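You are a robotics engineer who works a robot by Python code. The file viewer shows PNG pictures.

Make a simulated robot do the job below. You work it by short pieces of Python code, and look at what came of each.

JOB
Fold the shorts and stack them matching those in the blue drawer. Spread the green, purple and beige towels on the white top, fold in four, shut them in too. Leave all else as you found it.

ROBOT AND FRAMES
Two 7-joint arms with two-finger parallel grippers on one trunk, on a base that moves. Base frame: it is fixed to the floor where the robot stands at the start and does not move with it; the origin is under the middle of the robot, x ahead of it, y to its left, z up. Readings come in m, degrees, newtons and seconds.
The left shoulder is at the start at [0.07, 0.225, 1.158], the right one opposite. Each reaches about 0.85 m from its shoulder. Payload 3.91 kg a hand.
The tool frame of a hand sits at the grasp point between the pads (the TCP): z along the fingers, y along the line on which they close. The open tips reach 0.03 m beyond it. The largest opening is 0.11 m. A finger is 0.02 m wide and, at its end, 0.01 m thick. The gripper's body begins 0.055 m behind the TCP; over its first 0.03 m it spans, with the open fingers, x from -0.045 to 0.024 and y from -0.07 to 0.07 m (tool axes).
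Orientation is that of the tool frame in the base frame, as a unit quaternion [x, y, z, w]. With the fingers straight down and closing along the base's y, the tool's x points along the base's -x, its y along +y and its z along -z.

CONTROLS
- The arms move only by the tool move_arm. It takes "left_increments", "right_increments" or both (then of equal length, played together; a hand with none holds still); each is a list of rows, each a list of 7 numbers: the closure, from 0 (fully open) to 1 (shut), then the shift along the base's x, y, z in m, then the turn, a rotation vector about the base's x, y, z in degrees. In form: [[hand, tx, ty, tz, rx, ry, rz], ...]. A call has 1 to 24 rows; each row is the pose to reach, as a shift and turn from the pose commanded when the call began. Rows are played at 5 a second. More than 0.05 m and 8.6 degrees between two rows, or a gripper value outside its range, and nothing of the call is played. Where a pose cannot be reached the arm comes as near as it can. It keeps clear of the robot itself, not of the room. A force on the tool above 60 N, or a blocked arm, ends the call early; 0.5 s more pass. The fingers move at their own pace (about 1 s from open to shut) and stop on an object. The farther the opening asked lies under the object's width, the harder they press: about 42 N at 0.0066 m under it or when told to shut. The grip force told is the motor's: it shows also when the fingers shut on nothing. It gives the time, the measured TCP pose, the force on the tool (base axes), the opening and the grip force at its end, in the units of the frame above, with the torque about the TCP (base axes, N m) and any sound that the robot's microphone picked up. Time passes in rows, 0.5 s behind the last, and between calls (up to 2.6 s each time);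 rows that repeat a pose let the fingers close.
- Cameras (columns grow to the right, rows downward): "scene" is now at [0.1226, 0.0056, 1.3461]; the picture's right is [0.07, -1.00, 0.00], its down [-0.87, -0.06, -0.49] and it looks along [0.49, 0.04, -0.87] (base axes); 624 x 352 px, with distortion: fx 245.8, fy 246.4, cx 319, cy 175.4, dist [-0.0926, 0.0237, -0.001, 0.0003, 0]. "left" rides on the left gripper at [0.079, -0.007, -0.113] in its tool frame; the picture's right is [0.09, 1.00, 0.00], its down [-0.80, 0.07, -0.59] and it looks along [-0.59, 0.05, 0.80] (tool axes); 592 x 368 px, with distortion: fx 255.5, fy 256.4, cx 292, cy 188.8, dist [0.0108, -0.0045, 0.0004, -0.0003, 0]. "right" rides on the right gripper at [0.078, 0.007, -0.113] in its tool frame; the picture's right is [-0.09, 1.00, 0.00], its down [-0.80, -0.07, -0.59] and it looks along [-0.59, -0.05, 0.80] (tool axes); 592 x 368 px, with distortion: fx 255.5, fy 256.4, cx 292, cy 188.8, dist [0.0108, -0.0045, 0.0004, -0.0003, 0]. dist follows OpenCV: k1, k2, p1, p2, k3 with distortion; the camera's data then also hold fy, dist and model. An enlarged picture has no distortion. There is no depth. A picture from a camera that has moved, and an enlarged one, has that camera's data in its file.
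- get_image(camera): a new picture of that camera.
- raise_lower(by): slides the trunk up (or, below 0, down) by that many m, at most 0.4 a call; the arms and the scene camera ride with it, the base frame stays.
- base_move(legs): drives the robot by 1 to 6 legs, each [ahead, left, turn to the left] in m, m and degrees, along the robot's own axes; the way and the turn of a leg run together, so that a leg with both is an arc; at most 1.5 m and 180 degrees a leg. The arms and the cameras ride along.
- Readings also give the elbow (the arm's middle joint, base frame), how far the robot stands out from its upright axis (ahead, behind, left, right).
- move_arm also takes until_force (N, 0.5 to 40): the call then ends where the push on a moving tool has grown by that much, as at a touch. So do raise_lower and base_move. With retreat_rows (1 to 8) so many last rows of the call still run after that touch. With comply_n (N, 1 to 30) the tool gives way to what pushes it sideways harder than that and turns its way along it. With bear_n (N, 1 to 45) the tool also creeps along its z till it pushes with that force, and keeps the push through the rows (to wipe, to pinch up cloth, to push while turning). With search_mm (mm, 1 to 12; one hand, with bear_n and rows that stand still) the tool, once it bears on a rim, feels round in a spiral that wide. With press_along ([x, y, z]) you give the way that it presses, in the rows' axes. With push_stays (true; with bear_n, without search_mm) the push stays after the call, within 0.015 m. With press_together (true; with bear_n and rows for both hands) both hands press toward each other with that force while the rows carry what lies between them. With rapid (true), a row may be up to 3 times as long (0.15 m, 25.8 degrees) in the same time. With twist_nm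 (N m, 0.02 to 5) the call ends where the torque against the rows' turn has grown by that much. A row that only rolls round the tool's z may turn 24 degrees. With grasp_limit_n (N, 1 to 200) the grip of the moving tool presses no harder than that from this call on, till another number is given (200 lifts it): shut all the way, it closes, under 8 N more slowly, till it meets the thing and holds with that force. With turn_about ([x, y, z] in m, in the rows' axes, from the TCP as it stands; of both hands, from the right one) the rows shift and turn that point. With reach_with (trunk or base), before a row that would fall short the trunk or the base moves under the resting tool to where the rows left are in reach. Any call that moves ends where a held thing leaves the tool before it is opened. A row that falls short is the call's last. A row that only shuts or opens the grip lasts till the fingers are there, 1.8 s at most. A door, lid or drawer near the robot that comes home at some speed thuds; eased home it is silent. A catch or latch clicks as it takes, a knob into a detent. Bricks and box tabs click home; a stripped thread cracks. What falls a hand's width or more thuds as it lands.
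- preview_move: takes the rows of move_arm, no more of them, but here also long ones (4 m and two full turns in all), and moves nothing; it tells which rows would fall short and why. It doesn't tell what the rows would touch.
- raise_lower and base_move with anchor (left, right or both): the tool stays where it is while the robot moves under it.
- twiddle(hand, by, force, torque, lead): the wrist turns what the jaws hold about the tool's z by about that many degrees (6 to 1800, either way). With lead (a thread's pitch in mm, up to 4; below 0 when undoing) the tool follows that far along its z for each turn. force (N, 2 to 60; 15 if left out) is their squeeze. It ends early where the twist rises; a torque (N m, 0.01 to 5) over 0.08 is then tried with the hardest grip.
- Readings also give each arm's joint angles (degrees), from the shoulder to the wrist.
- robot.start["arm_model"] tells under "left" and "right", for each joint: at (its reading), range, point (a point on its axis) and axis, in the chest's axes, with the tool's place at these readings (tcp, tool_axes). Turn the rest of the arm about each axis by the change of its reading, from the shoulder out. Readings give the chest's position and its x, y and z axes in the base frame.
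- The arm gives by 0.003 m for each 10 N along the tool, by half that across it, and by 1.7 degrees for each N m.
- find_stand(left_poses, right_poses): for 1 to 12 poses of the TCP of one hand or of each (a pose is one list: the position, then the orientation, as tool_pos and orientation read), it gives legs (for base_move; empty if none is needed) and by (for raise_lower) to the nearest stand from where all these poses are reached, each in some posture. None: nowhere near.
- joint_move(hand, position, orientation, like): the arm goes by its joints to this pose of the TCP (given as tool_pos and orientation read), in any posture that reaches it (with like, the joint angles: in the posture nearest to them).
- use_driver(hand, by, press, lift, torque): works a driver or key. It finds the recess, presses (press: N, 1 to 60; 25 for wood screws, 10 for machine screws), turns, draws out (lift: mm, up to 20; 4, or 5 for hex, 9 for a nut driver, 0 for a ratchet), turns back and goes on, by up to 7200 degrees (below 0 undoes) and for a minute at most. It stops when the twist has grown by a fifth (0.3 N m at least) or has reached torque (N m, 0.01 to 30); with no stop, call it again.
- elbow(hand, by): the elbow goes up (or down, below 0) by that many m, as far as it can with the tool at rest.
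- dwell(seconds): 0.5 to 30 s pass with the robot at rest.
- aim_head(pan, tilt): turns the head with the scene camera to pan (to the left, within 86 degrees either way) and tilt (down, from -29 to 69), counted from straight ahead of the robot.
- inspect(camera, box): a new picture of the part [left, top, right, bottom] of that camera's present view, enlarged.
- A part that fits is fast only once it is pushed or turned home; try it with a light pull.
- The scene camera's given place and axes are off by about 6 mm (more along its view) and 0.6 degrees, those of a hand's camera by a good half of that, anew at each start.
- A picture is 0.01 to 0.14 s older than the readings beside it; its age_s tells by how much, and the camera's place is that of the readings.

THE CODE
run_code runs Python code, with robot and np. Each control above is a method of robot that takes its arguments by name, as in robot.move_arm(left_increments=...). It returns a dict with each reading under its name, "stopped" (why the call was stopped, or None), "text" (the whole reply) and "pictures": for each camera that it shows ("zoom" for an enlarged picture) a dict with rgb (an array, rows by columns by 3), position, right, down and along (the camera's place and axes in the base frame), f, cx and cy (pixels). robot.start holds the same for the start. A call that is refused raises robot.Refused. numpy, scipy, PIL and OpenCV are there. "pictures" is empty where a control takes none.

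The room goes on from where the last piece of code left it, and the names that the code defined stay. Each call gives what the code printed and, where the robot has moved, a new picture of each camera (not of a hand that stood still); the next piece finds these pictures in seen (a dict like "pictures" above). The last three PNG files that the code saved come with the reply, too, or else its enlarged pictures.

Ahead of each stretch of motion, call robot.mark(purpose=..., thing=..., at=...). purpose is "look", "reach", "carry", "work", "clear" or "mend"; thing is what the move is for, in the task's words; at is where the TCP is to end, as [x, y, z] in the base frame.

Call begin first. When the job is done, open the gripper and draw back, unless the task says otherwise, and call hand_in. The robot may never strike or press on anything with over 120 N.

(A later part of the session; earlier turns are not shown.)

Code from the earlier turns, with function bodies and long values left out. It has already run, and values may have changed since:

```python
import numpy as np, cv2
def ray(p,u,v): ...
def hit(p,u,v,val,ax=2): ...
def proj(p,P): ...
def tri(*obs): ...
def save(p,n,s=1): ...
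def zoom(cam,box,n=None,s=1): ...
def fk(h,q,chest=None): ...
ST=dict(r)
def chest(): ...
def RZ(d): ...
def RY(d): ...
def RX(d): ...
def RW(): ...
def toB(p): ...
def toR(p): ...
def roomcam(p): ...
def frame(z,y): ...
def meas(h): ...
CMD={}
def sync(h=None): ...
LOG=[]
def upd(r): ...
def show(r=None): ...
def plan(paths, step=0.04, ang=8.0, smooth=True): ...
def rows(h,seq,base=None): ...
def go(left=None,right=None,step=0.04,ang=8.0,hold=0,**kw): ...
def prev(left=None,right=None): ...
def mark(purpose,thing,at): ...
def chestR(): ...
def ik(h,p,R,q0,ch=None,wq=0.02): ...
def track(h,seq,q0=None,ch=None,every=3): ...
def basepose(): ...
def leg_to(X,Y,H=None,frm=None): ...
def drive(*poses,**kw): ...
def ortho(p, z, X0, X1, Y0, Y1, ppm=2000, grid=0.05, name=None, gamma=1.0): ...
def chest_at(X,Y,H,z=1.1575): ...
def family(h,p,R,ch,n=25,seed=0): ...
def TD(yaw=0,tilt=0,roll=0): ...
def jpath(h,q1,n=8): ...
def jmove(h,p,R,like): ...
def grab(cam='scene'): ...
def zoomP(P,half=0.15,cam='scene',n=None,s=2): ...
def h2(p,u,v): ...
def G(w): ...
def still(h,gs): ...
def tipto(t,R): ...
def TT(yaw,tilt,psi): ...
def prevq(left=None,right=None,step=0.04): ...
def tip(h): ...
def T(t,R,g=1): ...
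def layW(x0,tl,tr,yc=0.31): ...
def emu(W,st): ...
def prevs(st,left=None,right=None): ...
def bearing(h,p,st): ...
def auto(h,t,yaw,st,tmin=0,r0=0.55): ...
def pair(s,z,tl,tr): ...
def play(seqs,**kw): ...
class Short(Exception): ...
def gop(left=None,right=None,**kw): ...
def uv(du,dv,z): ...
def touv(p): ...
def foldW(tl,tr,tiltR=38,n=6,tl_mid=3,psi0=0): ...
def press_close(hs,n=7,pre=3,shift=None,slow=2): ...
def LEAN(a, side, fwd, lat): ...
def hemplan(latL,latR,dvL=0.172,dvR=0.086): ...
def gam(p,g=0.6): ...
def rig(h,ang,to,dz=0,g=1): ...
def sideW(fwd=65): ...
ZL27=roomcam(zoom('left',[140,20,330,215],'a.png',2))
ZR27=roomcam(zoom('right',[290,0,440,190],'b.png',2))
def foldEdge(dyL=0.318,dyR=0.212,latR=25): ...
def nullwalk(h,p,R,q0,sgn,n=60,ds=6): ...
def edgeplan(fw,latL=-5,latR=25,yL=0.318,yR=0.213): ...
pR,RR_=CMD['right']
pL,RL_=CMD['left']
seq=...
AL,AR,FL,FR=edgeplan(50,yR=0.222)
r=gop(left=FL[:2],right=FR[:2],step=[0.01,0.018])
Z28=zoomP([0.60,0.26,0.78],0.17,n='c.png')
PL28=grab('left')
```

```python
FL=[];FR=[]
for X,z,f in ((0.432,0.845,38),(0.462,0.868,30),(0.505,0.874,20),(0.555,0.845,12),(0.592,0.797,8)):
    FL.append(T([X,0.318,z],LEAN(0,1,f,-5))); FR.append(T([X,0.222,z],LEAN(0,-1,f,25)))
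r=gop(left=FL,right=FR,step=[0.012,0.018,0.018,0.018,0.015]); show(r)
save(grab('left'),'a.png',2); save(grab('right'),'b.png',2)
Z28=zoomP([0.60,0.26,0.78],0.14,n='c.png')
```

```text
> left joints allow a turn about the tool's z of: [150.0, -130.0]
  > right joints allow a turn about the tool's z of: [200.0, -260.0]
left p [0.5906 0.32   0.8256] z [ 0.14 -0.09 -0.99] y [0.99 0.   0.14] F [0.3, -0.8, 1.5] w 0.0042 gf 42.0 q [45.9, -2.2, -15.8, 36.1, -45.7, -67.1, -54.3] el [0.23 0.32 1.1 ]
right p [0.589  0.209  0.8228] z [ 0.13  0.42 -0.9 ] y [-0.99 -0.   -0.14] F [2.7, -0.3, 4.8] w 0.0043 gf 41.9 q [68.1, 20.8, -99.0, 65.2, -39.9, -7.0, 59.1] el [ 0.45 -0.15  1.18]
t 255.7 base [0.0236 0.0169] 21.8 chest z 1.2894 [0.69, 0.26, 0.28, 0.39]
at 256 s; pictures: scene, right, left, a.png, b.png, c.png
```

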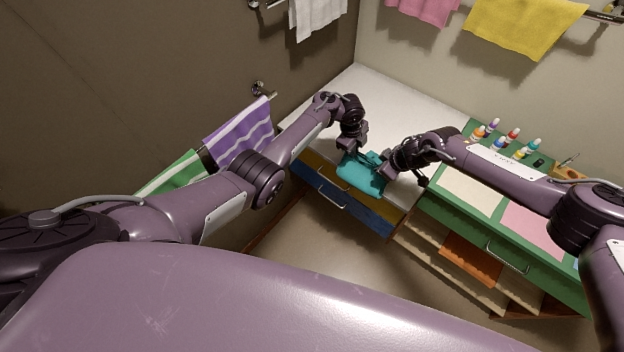

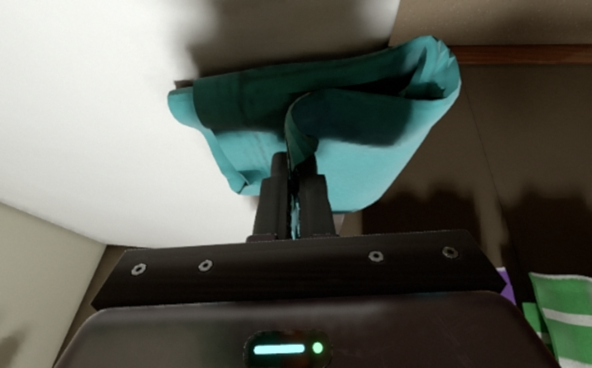

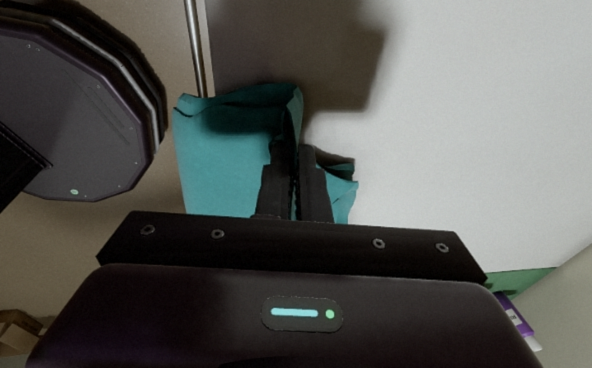

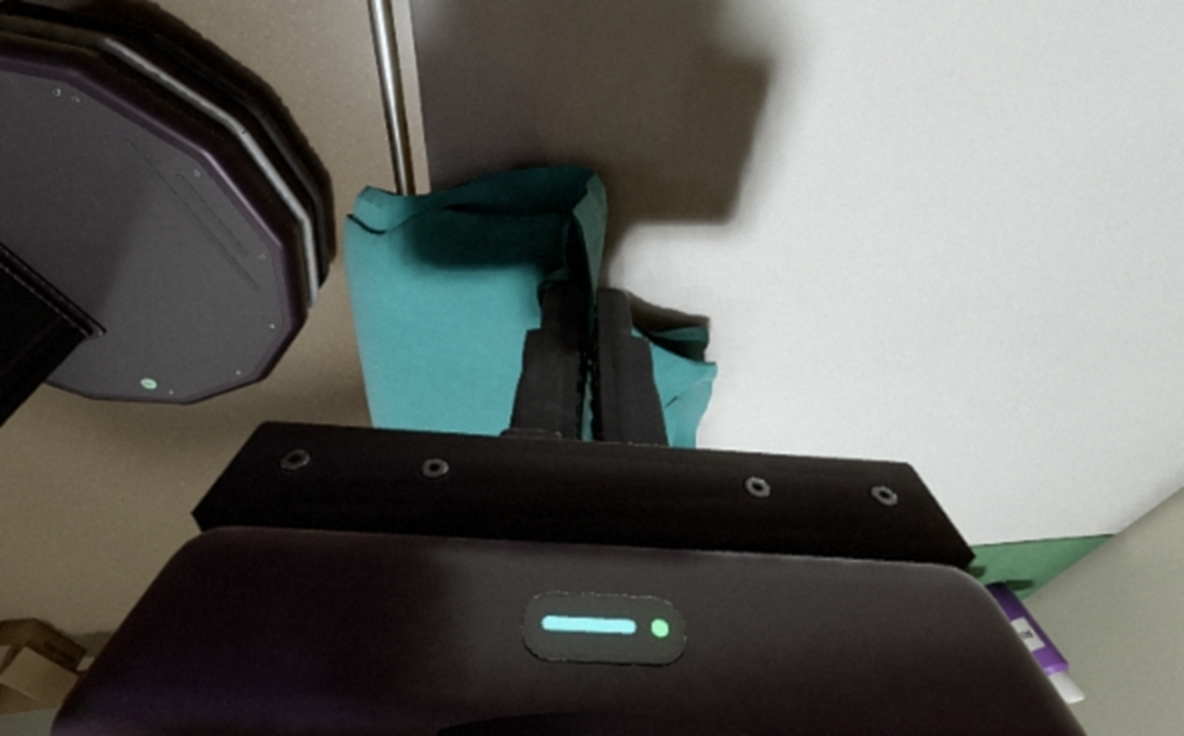

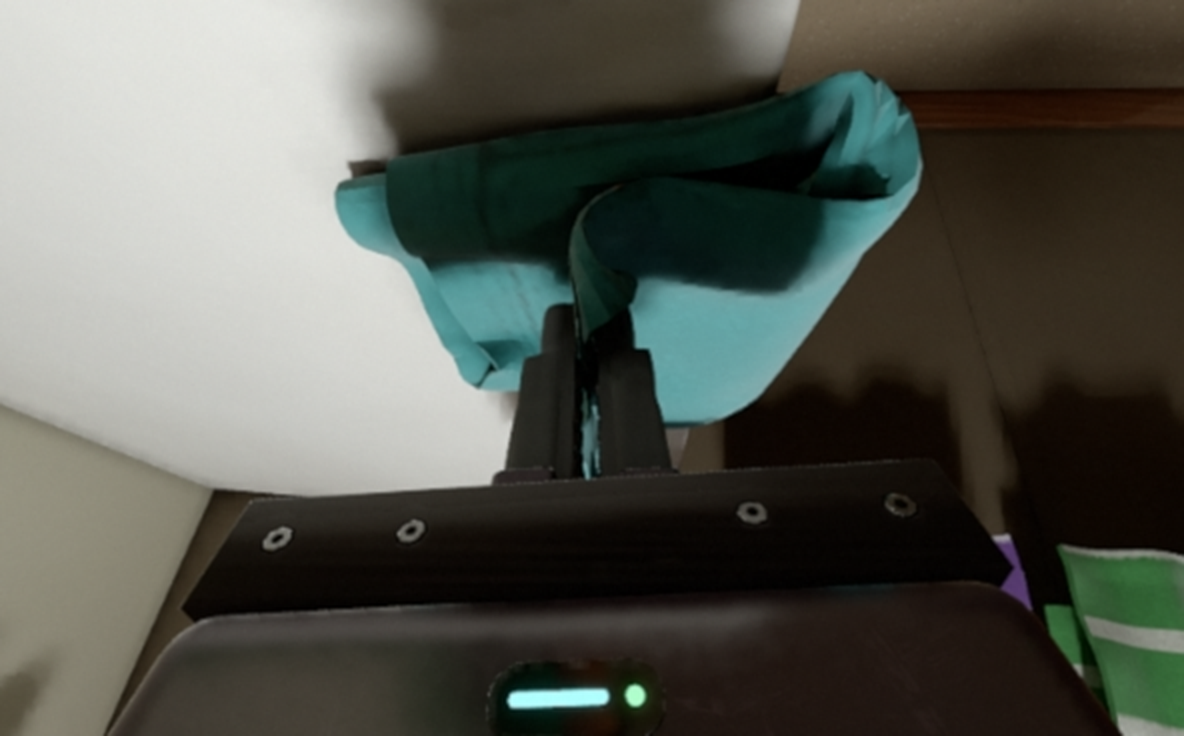

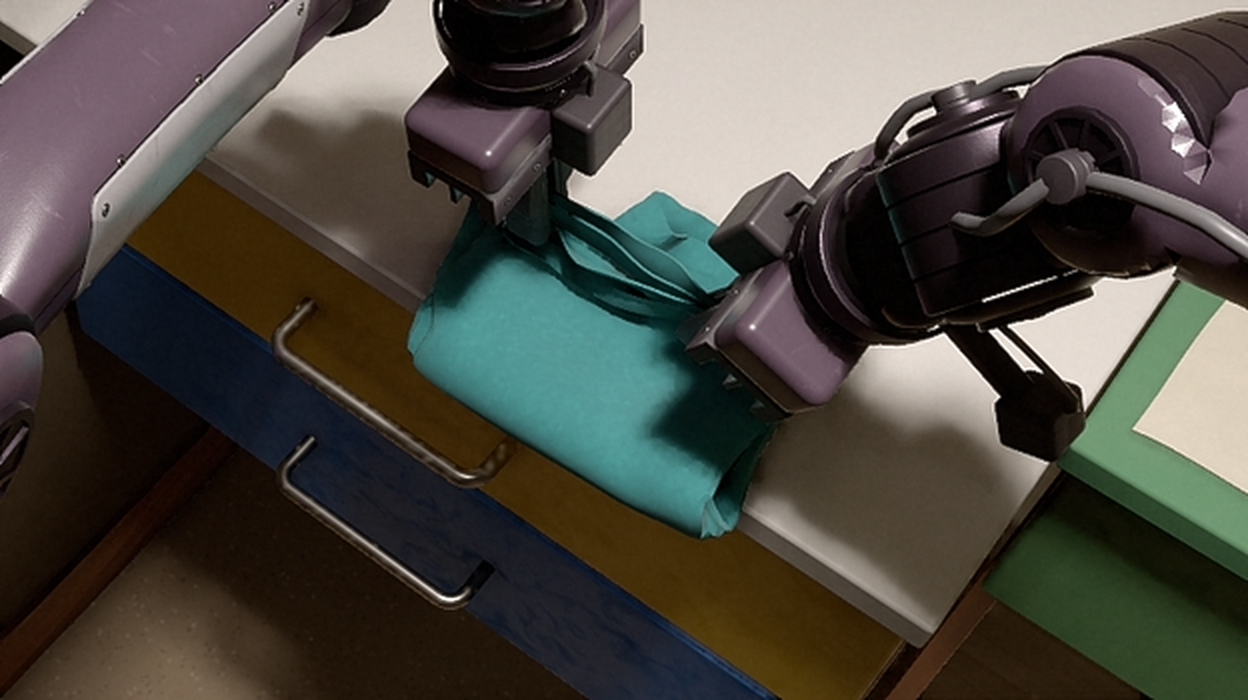

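```python
PL29=grab('left');PR29=grab('right')
print('waist',hit(PR29,336/2,200/2,0.77),hit(PL29,708/2,330/2,0.765),hit(Z28,658/2,192/2,0.77))
print('nose',hit(PR29,920/2,160/2,0.765),hit(PL29,348/2,230/2,0.765),hit(PL29,370/2,420/2,0.765),hit(Z28,550/2,450/2,0.757))
print('edge',hit(PR29,790/2,40/2,0.76),hit(PL29,424/2,150/2,0.76),hit(Z28,750/2,508/2,0.76))
print(tri(h2(PR29,895,90),h2(Z28,705,535)),tri(h2(PL29,348,215),h2(Z28,408,347)))
```

```text
waist [0.6749 0.2024 0.77  ] [0.6551 0.2851 0.765 ] [0.6756 0.2901 0.77  ]
nose [0.501  0.1905 0.765 ] [0.5209 0.3267 0.765 ] [0.5117 0.2377 0.765 ] [0.5239 0.2486 0.757 ]
edge [0.5422 0.1614 0.76  ] [0.547  0.3512 0.76  ] [0.556 0.159 0.76 ]
(array([0.5212, 0.1647, 0.7763]), [0.0011664638146415152, 0.0011664638146415569]) (array([0.5222, 0.3325, 0.7661]), [0.00019498981612424543, 0.00019498981612428018])
at 256 s; pictures: none, as the robot has not moved
```

```python
r=gop(left=[T([0.580,0.318,0.788],LEAN(0,1,4,-5))],right=[T([0.580,0.222,0.791],LEAN(0,-1,4,25))],step=0.008)
r=go(left=[(None,None,G(0.025))],right=[(None,None,G(0.025))])
mark('clear','shorts',[0.52,0.27,0.90])
WL=[T([0.617,0.318,0.789],LEAN(0,1,12,-5),G(0.025)),T([0.615,0.322,0.84],LEAN(0,1,20,-5),G(0.03)),T([0.47,0.37,0.87],LEAN(0,1,45,-5),G(0.05))]
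WR=[T([0.617,0.222,0.792],LEAN(0,-1,12,25),G(0.025)),T([0.615,0.205,0.84],LEAN(0,-1,15,25),G(0.03)),T([0.50,0.17,0.86],LEAN(0,-1,35,22),G(0.075))]
r=gop(left=WL,right=WR,step=[0.012,0.03,0.04]); show(r)
Z30=zoomP([0.60,0.26,0.78],0.13,n='a.png')
PL30=grab('left');PR30=grab('right'); save(PL30,'b.png',2); save(PR30,'c.png',2)
```

```text
> left joints allow a turn about the tool's z of: [150.0, -90.0]
  > right joints allow a turn about the tool's z of: [250.0, -280.0]
left p [0.4496 0.3731 0.8901] z [ 0.7  -0.09 -0.71] y [0.71 0.   0.7 ] F [3.8, 1.7, -0.5] w 0.05 gf 0.1 q [-3.5, 22.4, -5.4, 105.5, -41.9, -41.3, -52.7] el [-0.03  0.36  1.01]
right p [0.4847 0.1584 0.8822] z [ 0.53  0.38 -0.76] y [-0.82  0.   -0.57] F [0.5, -1.6, 4.2] w 0.075 gf 0.0 q [70.6, 34.2, -109.3, 108.7, -29.0, -55.0, 61.9] el [ 0.46 -0.22  1.2 ]
t 261.8 base [0.0236 0.0169] 21.8 chest z 1.2895 [0.57, 0.26, 0.4, 0.45]
at 262 s; pictures: scene, right, left, a.png, b.png, c.png
```

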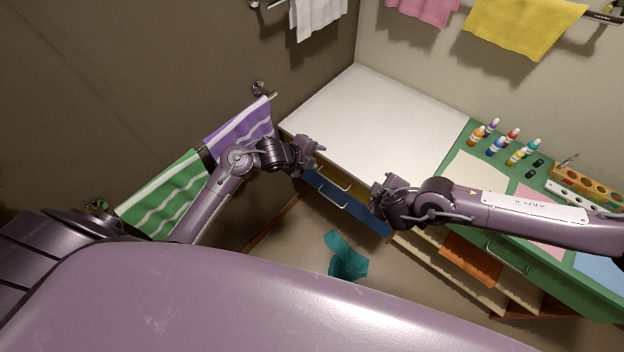

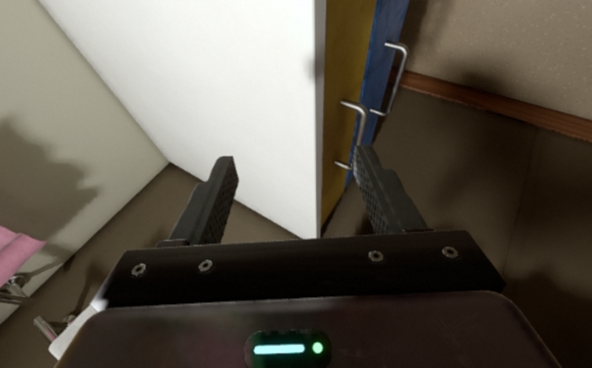

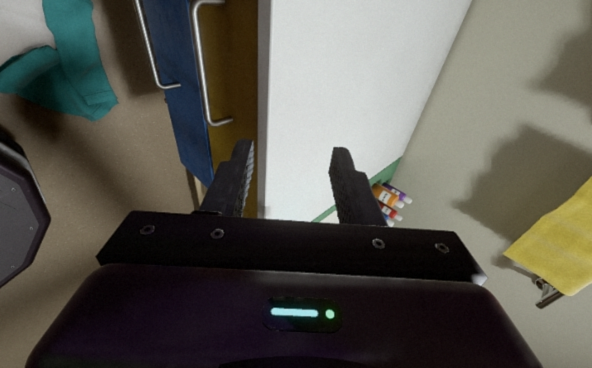

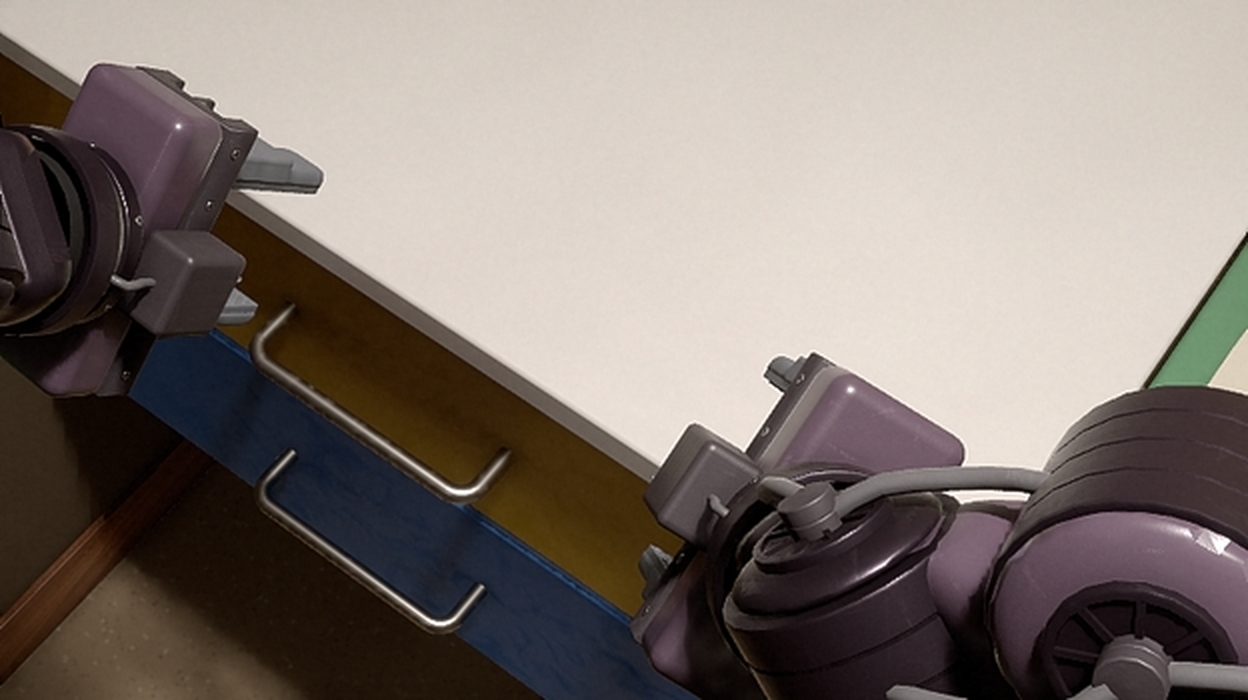

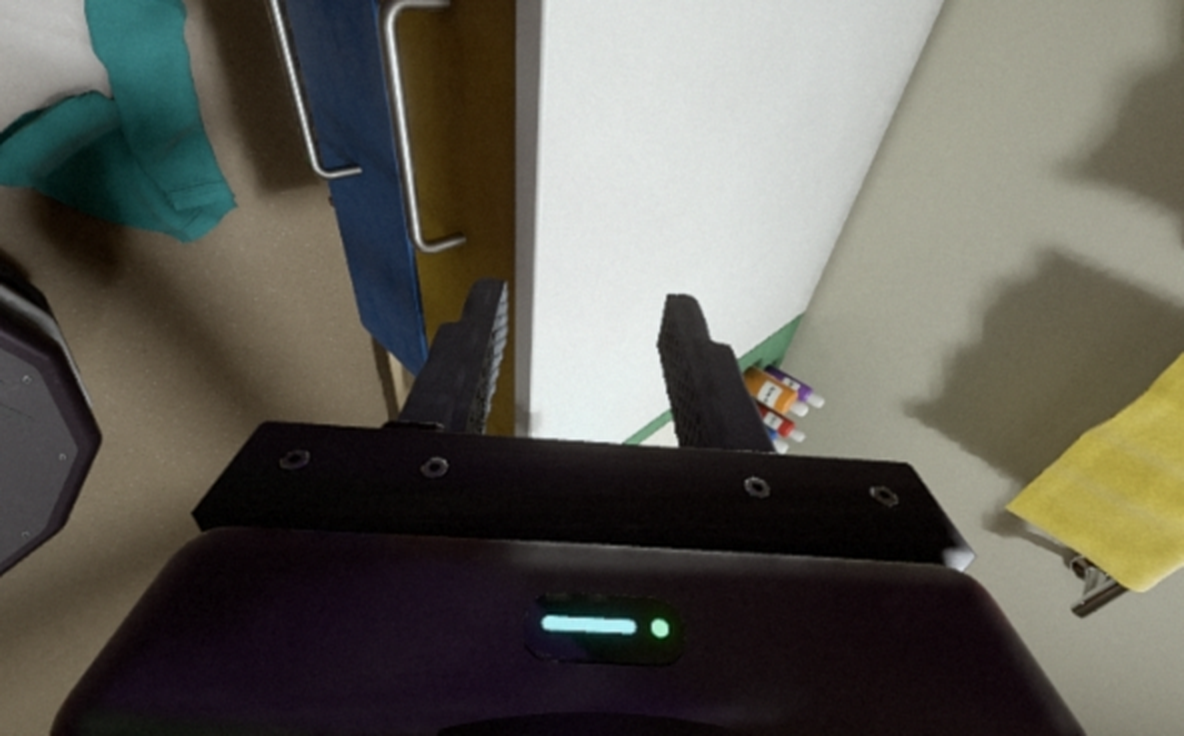

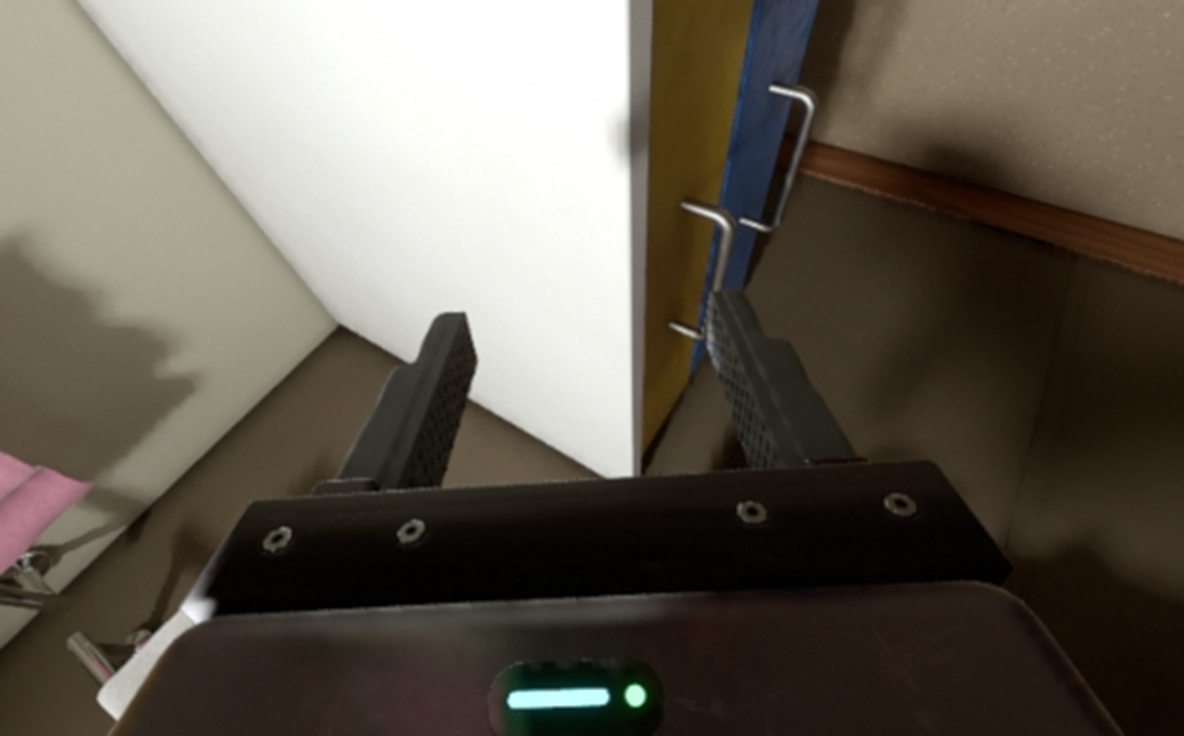

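```python
for x in LOG[-3:]: print([l for l in x['text'].split('\n') if 'heard' in l or 'stopped' in l])
Z31=roomcam(zoom('scene',[305,220,385,292],'a.png',2))
ZL31=roomcam(zoom('left',[0,0,170,130],'b.png',2))
_=ortho(Z31,0.01,0.2,0.75,0.0,0.55,1600,name='c.png',gamma=0.7)
```

```text
[]
[]
[]
at 262 s; pictures: a.png, b.png, c.png
```

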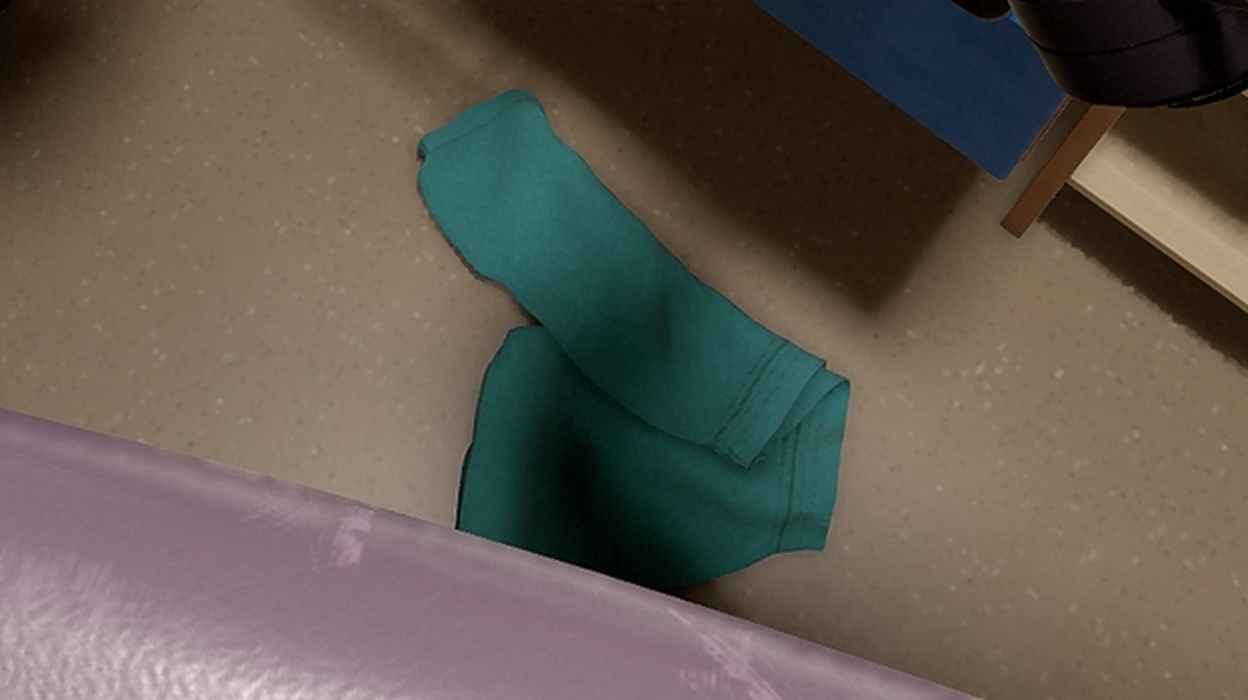

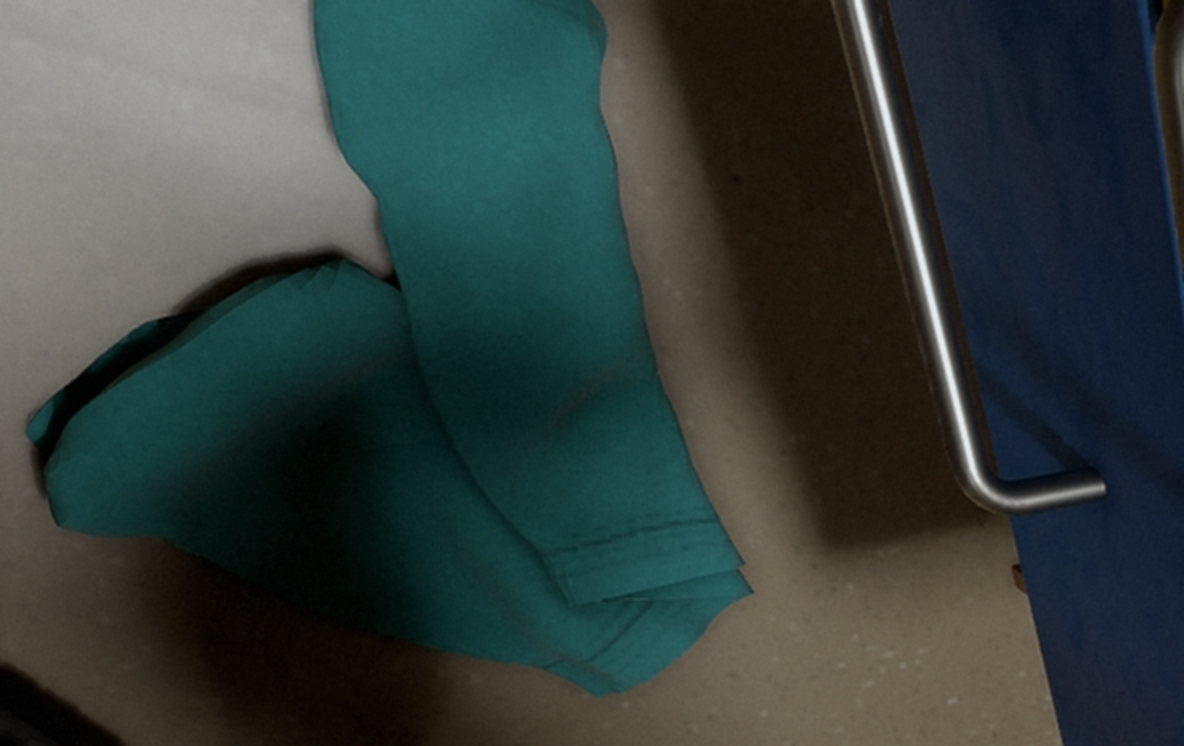

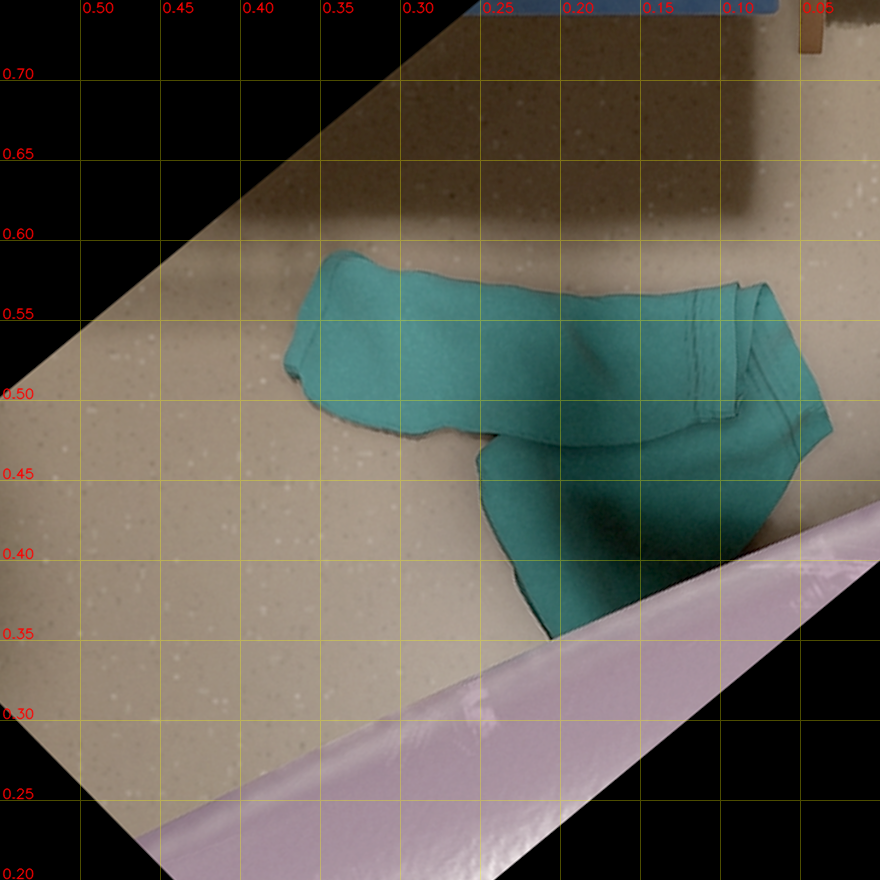

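```python
RF=TT(-5,20,10)
tF=np.array([0.483,0.046,0.012])
for st,dz in (((0.0236,0.0169,21.8),0.65),((-0.03,0.02,15),0.65),((-0.03,0.02,15),0.70)):
    W=[T(tF+[-0.03,0,0.10+dz],RF,G(0.05)),T(tF+[0,0,dz],RF,G(0.05))]
    print(st,dz,prevs(st,right=W))
    q=np.array(ST['right_joint angles'])
    for w in plan({'right':emu(W,st)})['right']: q,e,ea,P=ik('right',w[0],w[1],q,None,0.2)
    Pn,_=fk('right',q,chest_at(*st,1.29-dz)); print(q.round(0),Pn[3].round(2),Pn[4].round(2),Pn[5].round(2))
```

```text
(0.0236, 0.0169, 21.8) 0.65 every row is in reach
[ 25.  34. -71.  83. -24. -53. 118.] [ 0.33 -0.27  0.41] [ 0.41 -0.03  0.27] [0.4  0.03 0.22]
(-0.03, 0.02, 15) 0.65 every row is in reach
[ 34.  24. -74.  68. -29. -47. 115.] [ 0.28 -0.24  0.41] [ 0.4  -0.02  0.27] [0.4  0.03 0.22]
(-0.03, 0.02, 15) 0.7 every row is in reach
[ 35.  28. -70.  78. -39. -52. 123.] [ 0.28 -0.26  0.37] [ 0.41 -0.02  0.27] [0.4  0.03 0.22]
at 262 s; pictures: scene
```

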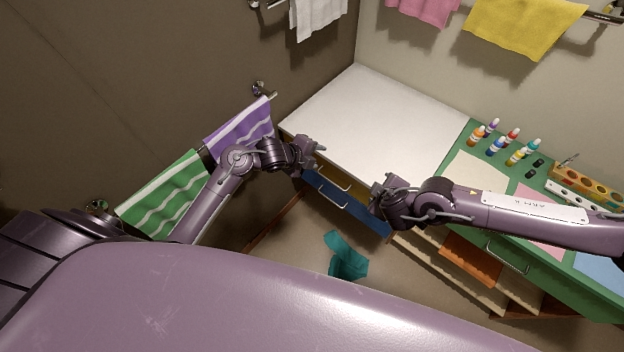

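```python
mark('mend','shorts',tipto(tF,RF))
r=gop(left=[T([0.41,0.37,0.87],LEAN(0,1,45,-5),G(0.07))],right=[T([0.455,0.046,0.75],RF,G(0.05))],step=0.04)
r=upd(robot.raise_lower(by=-0.35)); sync()
if not r['stopped']:
    r=upd(robot.raise_lower(by=-0.31)); sync()
show(r)
PR32=grab('right'); save(PR32,'a.png',2)
Z32=zoomP([0.48,0.1,0.01],0.12,n='b.png')
```

```text
left p [0.39   0.3726 0.2314] z [ 0.7  -0.08 -0.71] y [0.71 0.   0.7 ] F [3.2, 2.0, 0.4] w 0.0701 gf 0.1 q [-15.1, 25.6, 0.2, 114.4, -42.4, -38.1, -51.5] el [-0.09  0.36  0.36]
right p [0.4458 0.0437 0.1179] z [ 0.34  0.06 -0.94] y [0.07 0.99 0.09] F [2.2, -0.3, 2.1] w 0.049 gf 0.0 q [20.4, 38.9, -60.4, 102.0, -43.3, -64.7, 131.5] el [ 0.33 -0.29  0.4 ]
t 275.3 base [0.0236 0.0169] 21.8 chest z 0.6301 [0.52, 0.26, 0.42, 0.48]
at 275 s; pictures: scene, right, left, a.png, b.png
```

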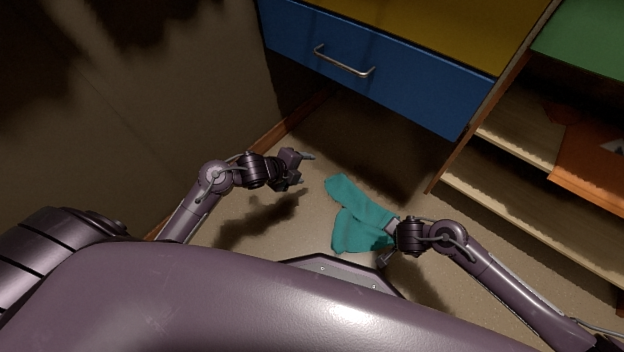

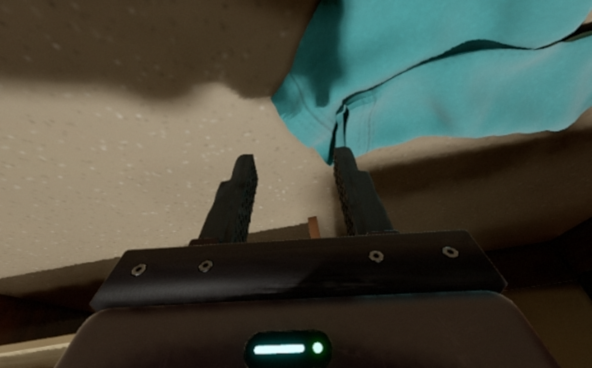

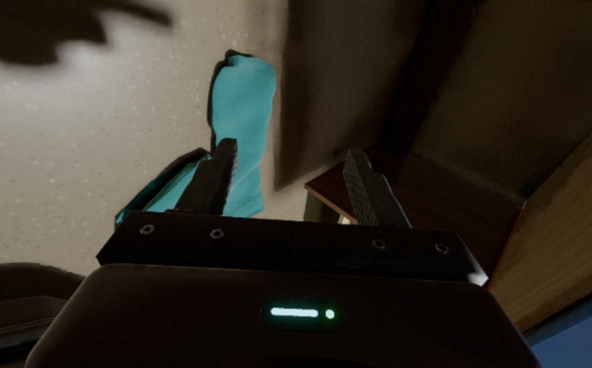

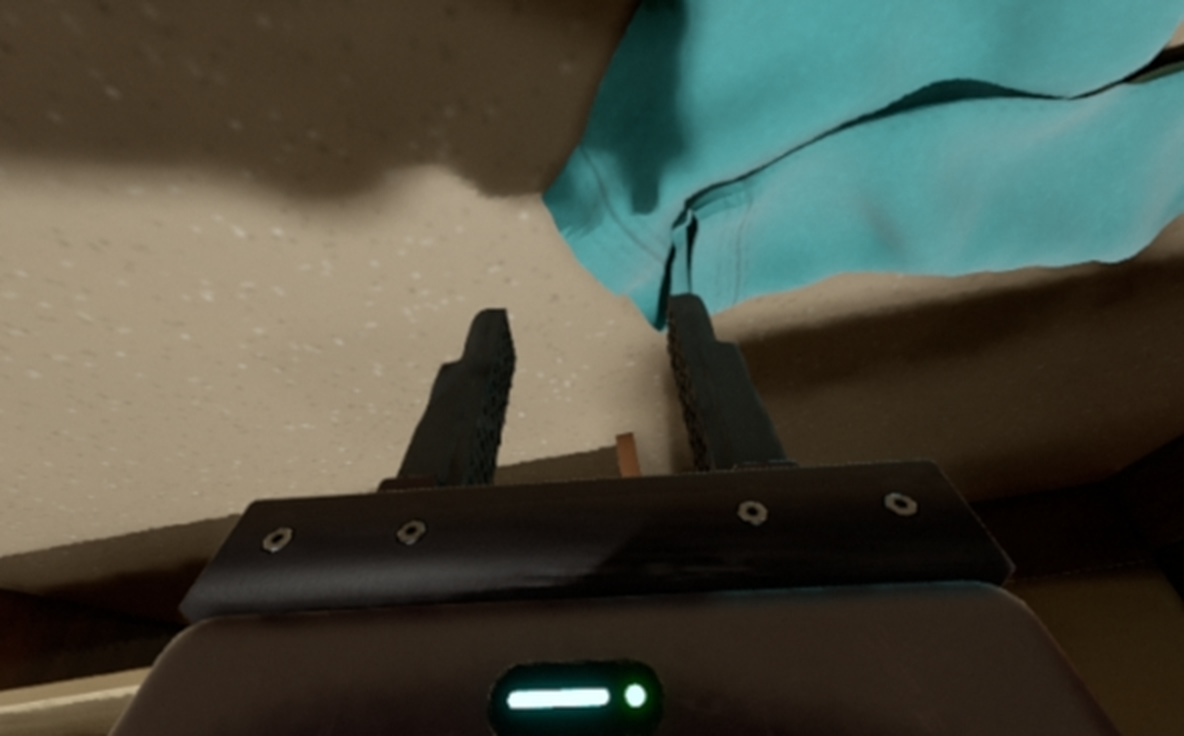

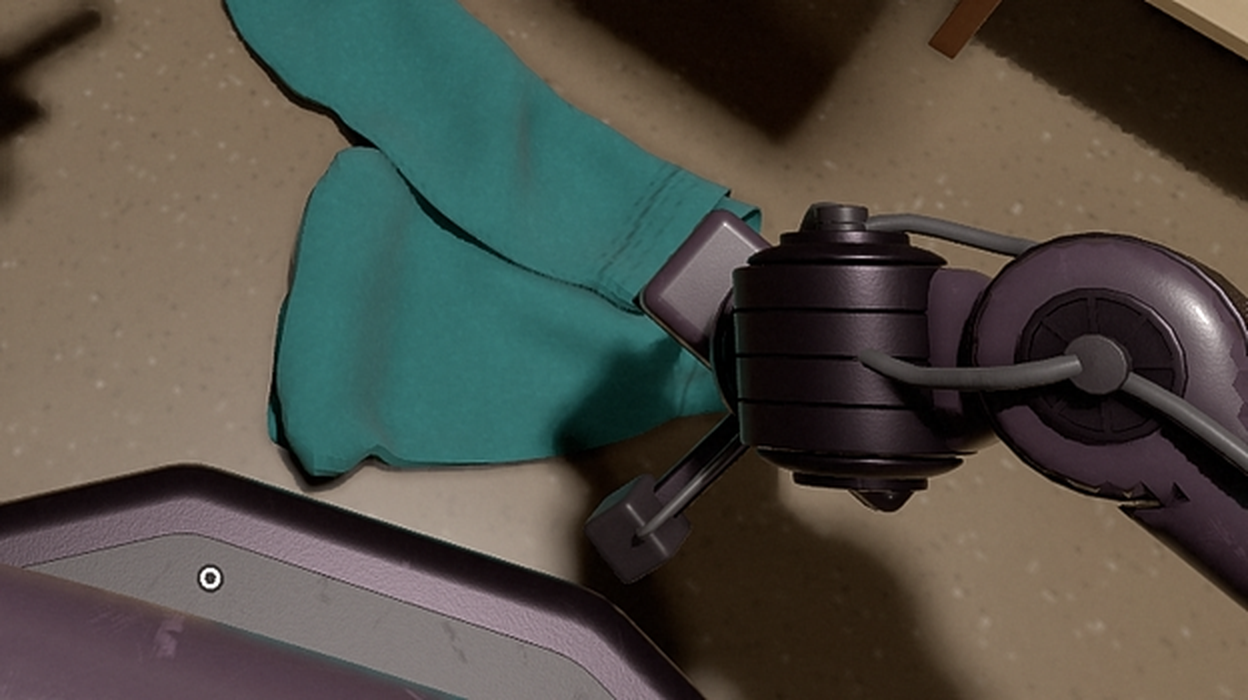

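```python
import inspect as _ins, time
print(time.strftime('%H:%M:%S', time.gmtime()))
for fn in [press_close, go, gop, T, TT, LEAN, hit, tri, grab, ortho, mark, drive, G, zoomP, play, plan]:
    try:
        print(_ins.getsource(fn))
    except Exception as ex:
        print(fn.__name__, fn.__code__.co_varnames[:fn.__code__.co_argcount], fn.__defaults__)
PR33=grab('right'); S33=grab('scene'); PL33=grab('left')
save(PR33,'PR33',2); save(S33,'S33',2); save(PL33,'PL33',2)
print(hit(PR32,271.5,97.5,0.005))
```

```text
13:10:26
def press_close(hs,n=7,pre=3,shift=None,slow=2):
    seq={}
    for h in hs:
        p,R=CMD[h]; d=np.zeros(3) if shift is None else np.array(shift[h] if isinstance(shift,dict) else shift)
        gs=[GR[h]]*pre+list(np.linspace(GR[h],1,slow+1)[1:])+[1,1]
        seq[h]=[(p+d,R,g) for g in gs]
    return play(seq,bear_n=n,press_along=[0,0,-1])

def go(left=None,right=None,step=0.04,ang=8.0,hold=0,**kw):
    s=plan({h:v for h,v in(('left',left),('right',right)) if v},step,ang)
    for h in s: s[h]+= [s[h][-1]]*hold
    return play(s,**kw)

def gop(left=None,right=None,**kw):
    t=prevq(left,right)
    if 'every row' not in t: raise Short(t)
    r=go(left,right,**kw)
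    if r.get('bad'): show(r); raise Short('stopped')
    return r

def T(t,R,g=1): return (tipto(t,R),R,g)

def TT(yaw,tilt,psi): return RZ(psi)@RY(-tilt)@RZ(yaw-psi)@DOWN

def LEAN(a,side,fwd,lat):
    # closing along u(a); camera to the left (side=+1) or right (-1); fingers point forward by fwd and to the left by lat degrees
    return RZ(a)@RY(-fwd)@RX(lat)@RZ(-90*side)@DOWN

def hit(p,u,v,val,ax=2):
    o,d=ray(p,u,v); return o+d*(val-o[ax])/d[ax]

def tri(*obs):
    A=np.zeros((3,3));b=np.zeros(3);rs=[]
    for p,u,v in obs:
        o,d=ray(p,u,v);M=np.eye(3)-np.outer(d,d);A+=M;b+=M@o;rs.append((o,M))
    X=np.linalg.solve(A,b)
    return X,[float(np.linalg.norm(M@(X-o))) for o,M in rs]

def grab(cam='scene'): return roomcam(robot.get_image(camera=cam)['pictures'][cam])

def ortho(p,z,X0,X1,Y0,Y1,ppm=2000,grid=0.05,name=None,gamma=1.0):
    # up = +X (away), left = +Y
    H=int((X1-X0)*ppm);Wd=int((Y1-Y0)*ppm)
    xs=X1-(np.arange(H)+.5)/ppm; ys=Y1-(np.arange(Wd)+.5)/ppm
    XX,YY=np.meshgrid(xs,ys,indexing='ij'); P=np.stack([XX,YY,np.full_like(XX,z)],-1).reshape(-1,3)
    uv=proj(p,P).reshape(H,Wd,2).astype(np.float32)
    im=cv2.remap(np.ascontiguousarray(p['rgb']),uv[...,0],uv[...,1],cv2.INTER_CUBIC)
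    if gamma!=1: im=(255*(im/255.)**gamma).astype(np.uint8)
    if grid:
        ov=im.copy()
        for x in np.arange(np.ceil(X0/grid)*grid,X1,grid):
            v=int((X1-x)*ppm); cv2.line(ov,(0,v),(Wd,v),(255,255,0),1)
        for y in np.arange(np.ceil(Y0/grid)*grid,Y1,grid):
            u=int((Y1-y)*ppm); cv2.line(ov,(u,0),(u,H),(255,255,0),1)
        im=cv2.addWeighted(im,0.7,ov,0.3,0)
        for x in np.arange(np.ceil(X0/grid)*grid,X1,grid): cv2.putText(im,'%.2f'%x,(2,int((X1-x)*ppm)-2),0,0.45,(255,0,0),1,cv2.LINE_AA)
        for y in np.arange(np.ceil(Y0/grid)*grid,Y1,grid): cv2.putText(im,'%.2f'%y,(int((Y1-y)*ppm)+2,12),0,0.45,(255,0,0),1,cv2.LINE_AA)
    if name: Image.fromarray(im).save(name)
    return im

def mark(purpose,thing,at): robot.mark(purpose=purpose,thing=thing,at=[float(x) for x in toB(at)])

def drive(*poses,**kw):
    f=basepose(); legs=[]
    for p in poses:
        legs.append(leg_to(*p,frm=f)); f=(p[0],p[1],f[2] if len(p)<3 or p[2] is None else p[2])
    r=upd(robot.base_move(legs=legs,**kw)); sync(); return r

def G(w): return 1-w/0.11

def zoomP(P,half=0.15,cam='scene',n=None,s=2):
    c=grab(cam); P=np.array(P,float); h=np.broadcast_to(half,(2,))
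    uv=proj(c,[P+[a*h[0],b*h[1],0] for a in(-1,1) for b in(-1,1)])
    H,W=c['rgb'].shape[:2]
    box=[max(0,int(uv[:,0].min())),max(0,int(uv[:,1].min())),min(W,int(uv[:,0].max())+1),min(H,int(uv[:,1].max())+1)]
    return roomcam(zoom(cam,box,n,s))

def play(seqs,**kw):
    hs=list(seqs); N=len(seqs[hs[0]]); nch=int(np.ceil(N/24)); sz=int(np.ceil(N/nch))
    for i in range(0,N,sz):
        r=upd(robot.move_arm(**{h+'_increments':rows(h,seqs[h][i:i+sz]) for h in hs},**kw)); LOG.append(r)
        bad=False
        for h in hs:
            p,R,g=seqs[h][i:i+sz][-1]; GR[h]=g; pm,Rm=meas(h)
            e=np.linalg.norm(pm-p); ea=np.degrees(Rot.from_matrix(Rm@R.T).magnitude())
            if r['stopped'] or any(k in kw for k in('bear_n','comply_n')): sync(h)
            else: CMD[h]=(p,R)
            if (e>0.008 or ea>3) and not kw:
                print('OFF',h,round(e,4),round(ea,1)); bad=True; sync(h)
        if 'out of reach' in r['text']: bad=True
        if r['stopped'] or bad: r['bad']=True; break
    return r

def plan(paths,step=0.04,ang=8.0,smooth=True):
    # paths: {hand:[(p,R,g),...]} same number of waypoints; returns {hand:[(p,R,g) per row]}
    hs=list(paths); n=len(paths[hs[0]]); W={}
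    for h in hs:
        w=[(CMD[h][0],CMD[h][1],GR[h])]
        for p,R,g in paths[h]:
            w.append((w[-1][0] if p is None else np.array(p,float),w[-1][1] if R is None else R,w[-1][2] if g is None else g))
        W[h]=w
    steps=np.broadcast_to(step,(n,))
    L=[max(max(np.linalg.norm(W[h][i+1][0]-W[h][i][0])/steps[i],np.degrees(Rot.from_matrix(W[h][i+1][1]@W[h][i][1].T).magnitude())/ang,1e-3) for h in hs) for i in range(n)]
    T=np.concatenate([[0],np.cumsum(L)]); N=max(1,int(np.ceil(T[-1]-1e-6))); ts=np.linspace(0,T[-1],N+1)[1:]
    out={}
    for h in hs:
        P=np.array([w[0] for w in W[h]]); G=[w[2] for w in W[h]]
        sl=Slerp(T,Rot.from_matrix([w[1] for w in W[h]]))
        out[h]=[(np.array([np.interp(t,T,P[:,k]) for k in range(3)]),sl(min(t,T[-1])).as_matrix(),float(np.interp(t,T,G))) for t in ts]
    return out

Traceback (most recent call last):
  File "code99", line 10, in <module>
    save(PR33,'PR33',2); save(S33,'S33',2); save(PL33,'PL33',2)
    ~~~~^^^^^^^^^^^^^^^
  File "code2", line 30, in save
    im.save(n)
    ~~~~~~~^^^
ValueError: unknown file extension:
at 275 s; pictures: none, as the robot has not moved
```

```python
save(PR33,'PR33.png',2); save(S33,'S33.png',2); save(PL33,'PL33.png',2)
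print(hit(PR32,271.5,97.5,0.005))
```

```text
[0.4724 0.0341 0.005 ]
at 275 s; pictures: PR33.png, S33.png, PL33.png
```

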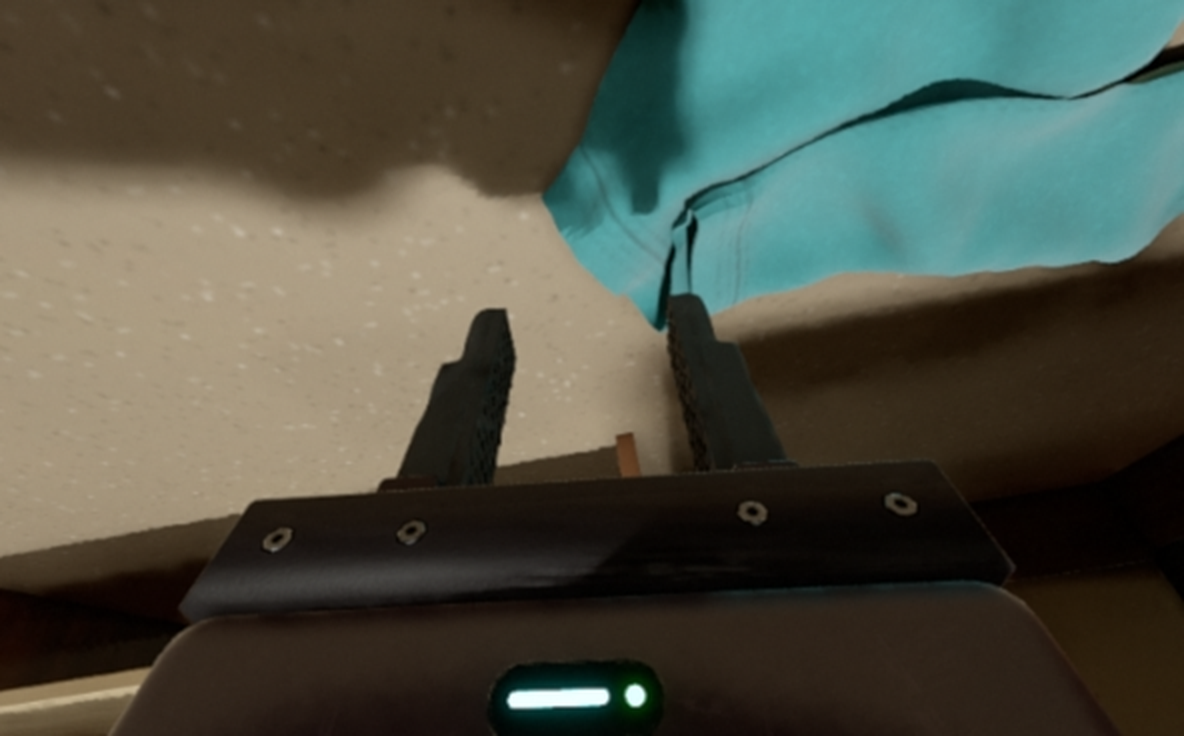

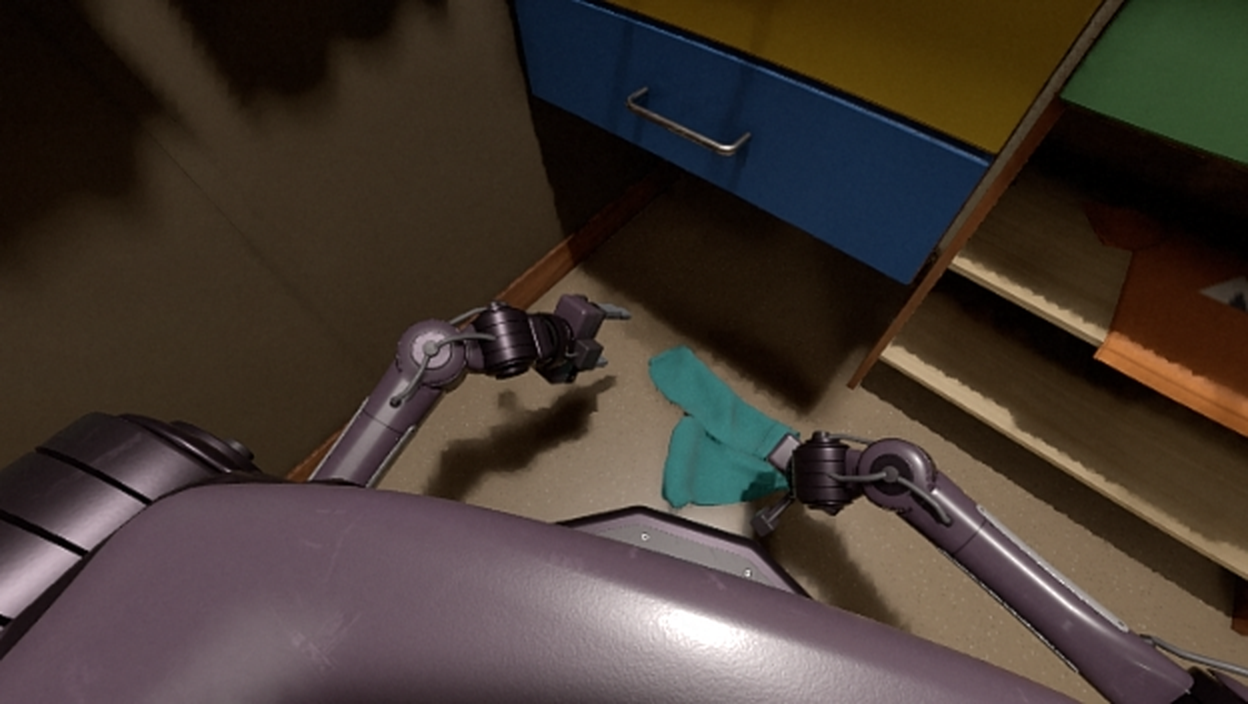

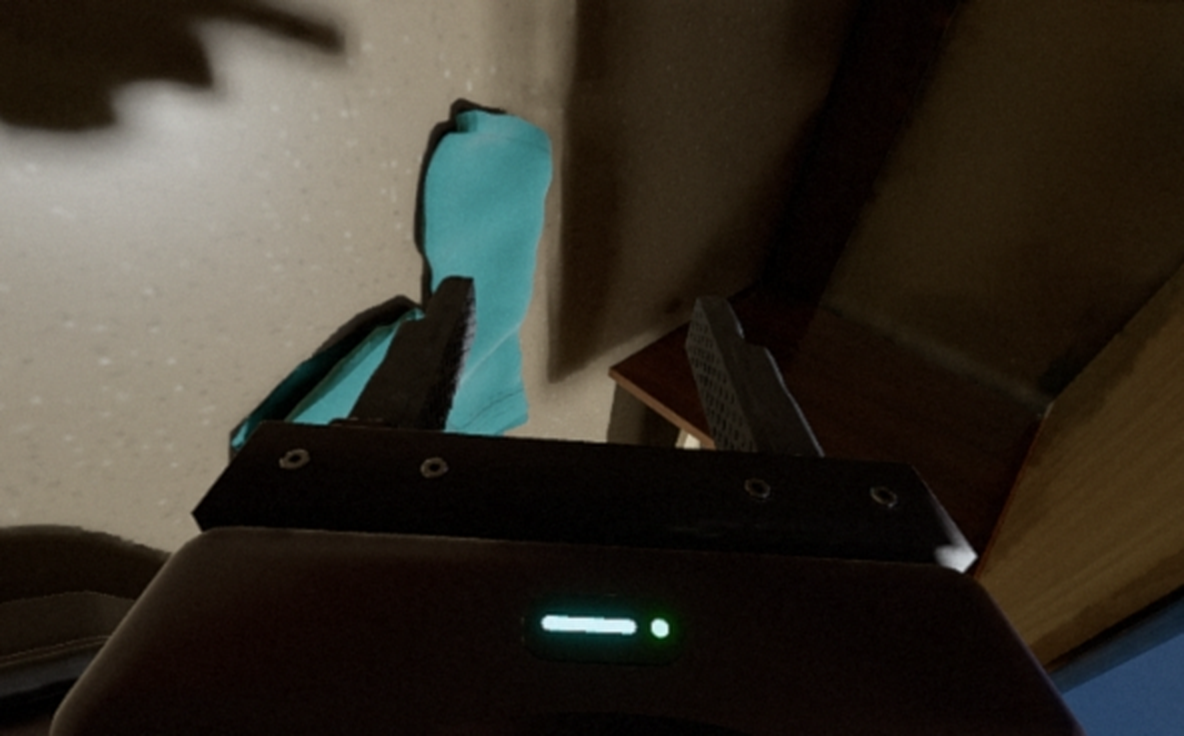

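```python
im=ortho(PR33,0.005,0.36,0.66,-0.06,0.30,ppm=3000,grid=0.02,name='o.png',gamma=0.8)
print(CMD['right'][0],tip('right'),CMD['right'][1].round(2))
for uv_ in [(543,195),(660,328),(690,205),(580,150),(640,5)]:
    print(uv_,hit(PR33,uv_[0]/2,uv_[1]/2,0.005))
```

```text
[0.4458 0.0437 0.1179] [0.4559 0.0455 0.0897] [[-0.94  0.07  0.34]
 [ 0.1   0.99  0.06]
 [-0.33  0.09 -0.94]]
(543, 195) [0.4724 0.0341 0.005 ]
(660, 328) [0.58   0.0823 0.005 ]
(690, 205) [0.494  0.0993 0.005 ]
(580, 150) [0.4554 0.0535 0.005 ]
(640, 5) [0.4095 0.0814 0.005 ]
at 275 s; pictures: o.png
```

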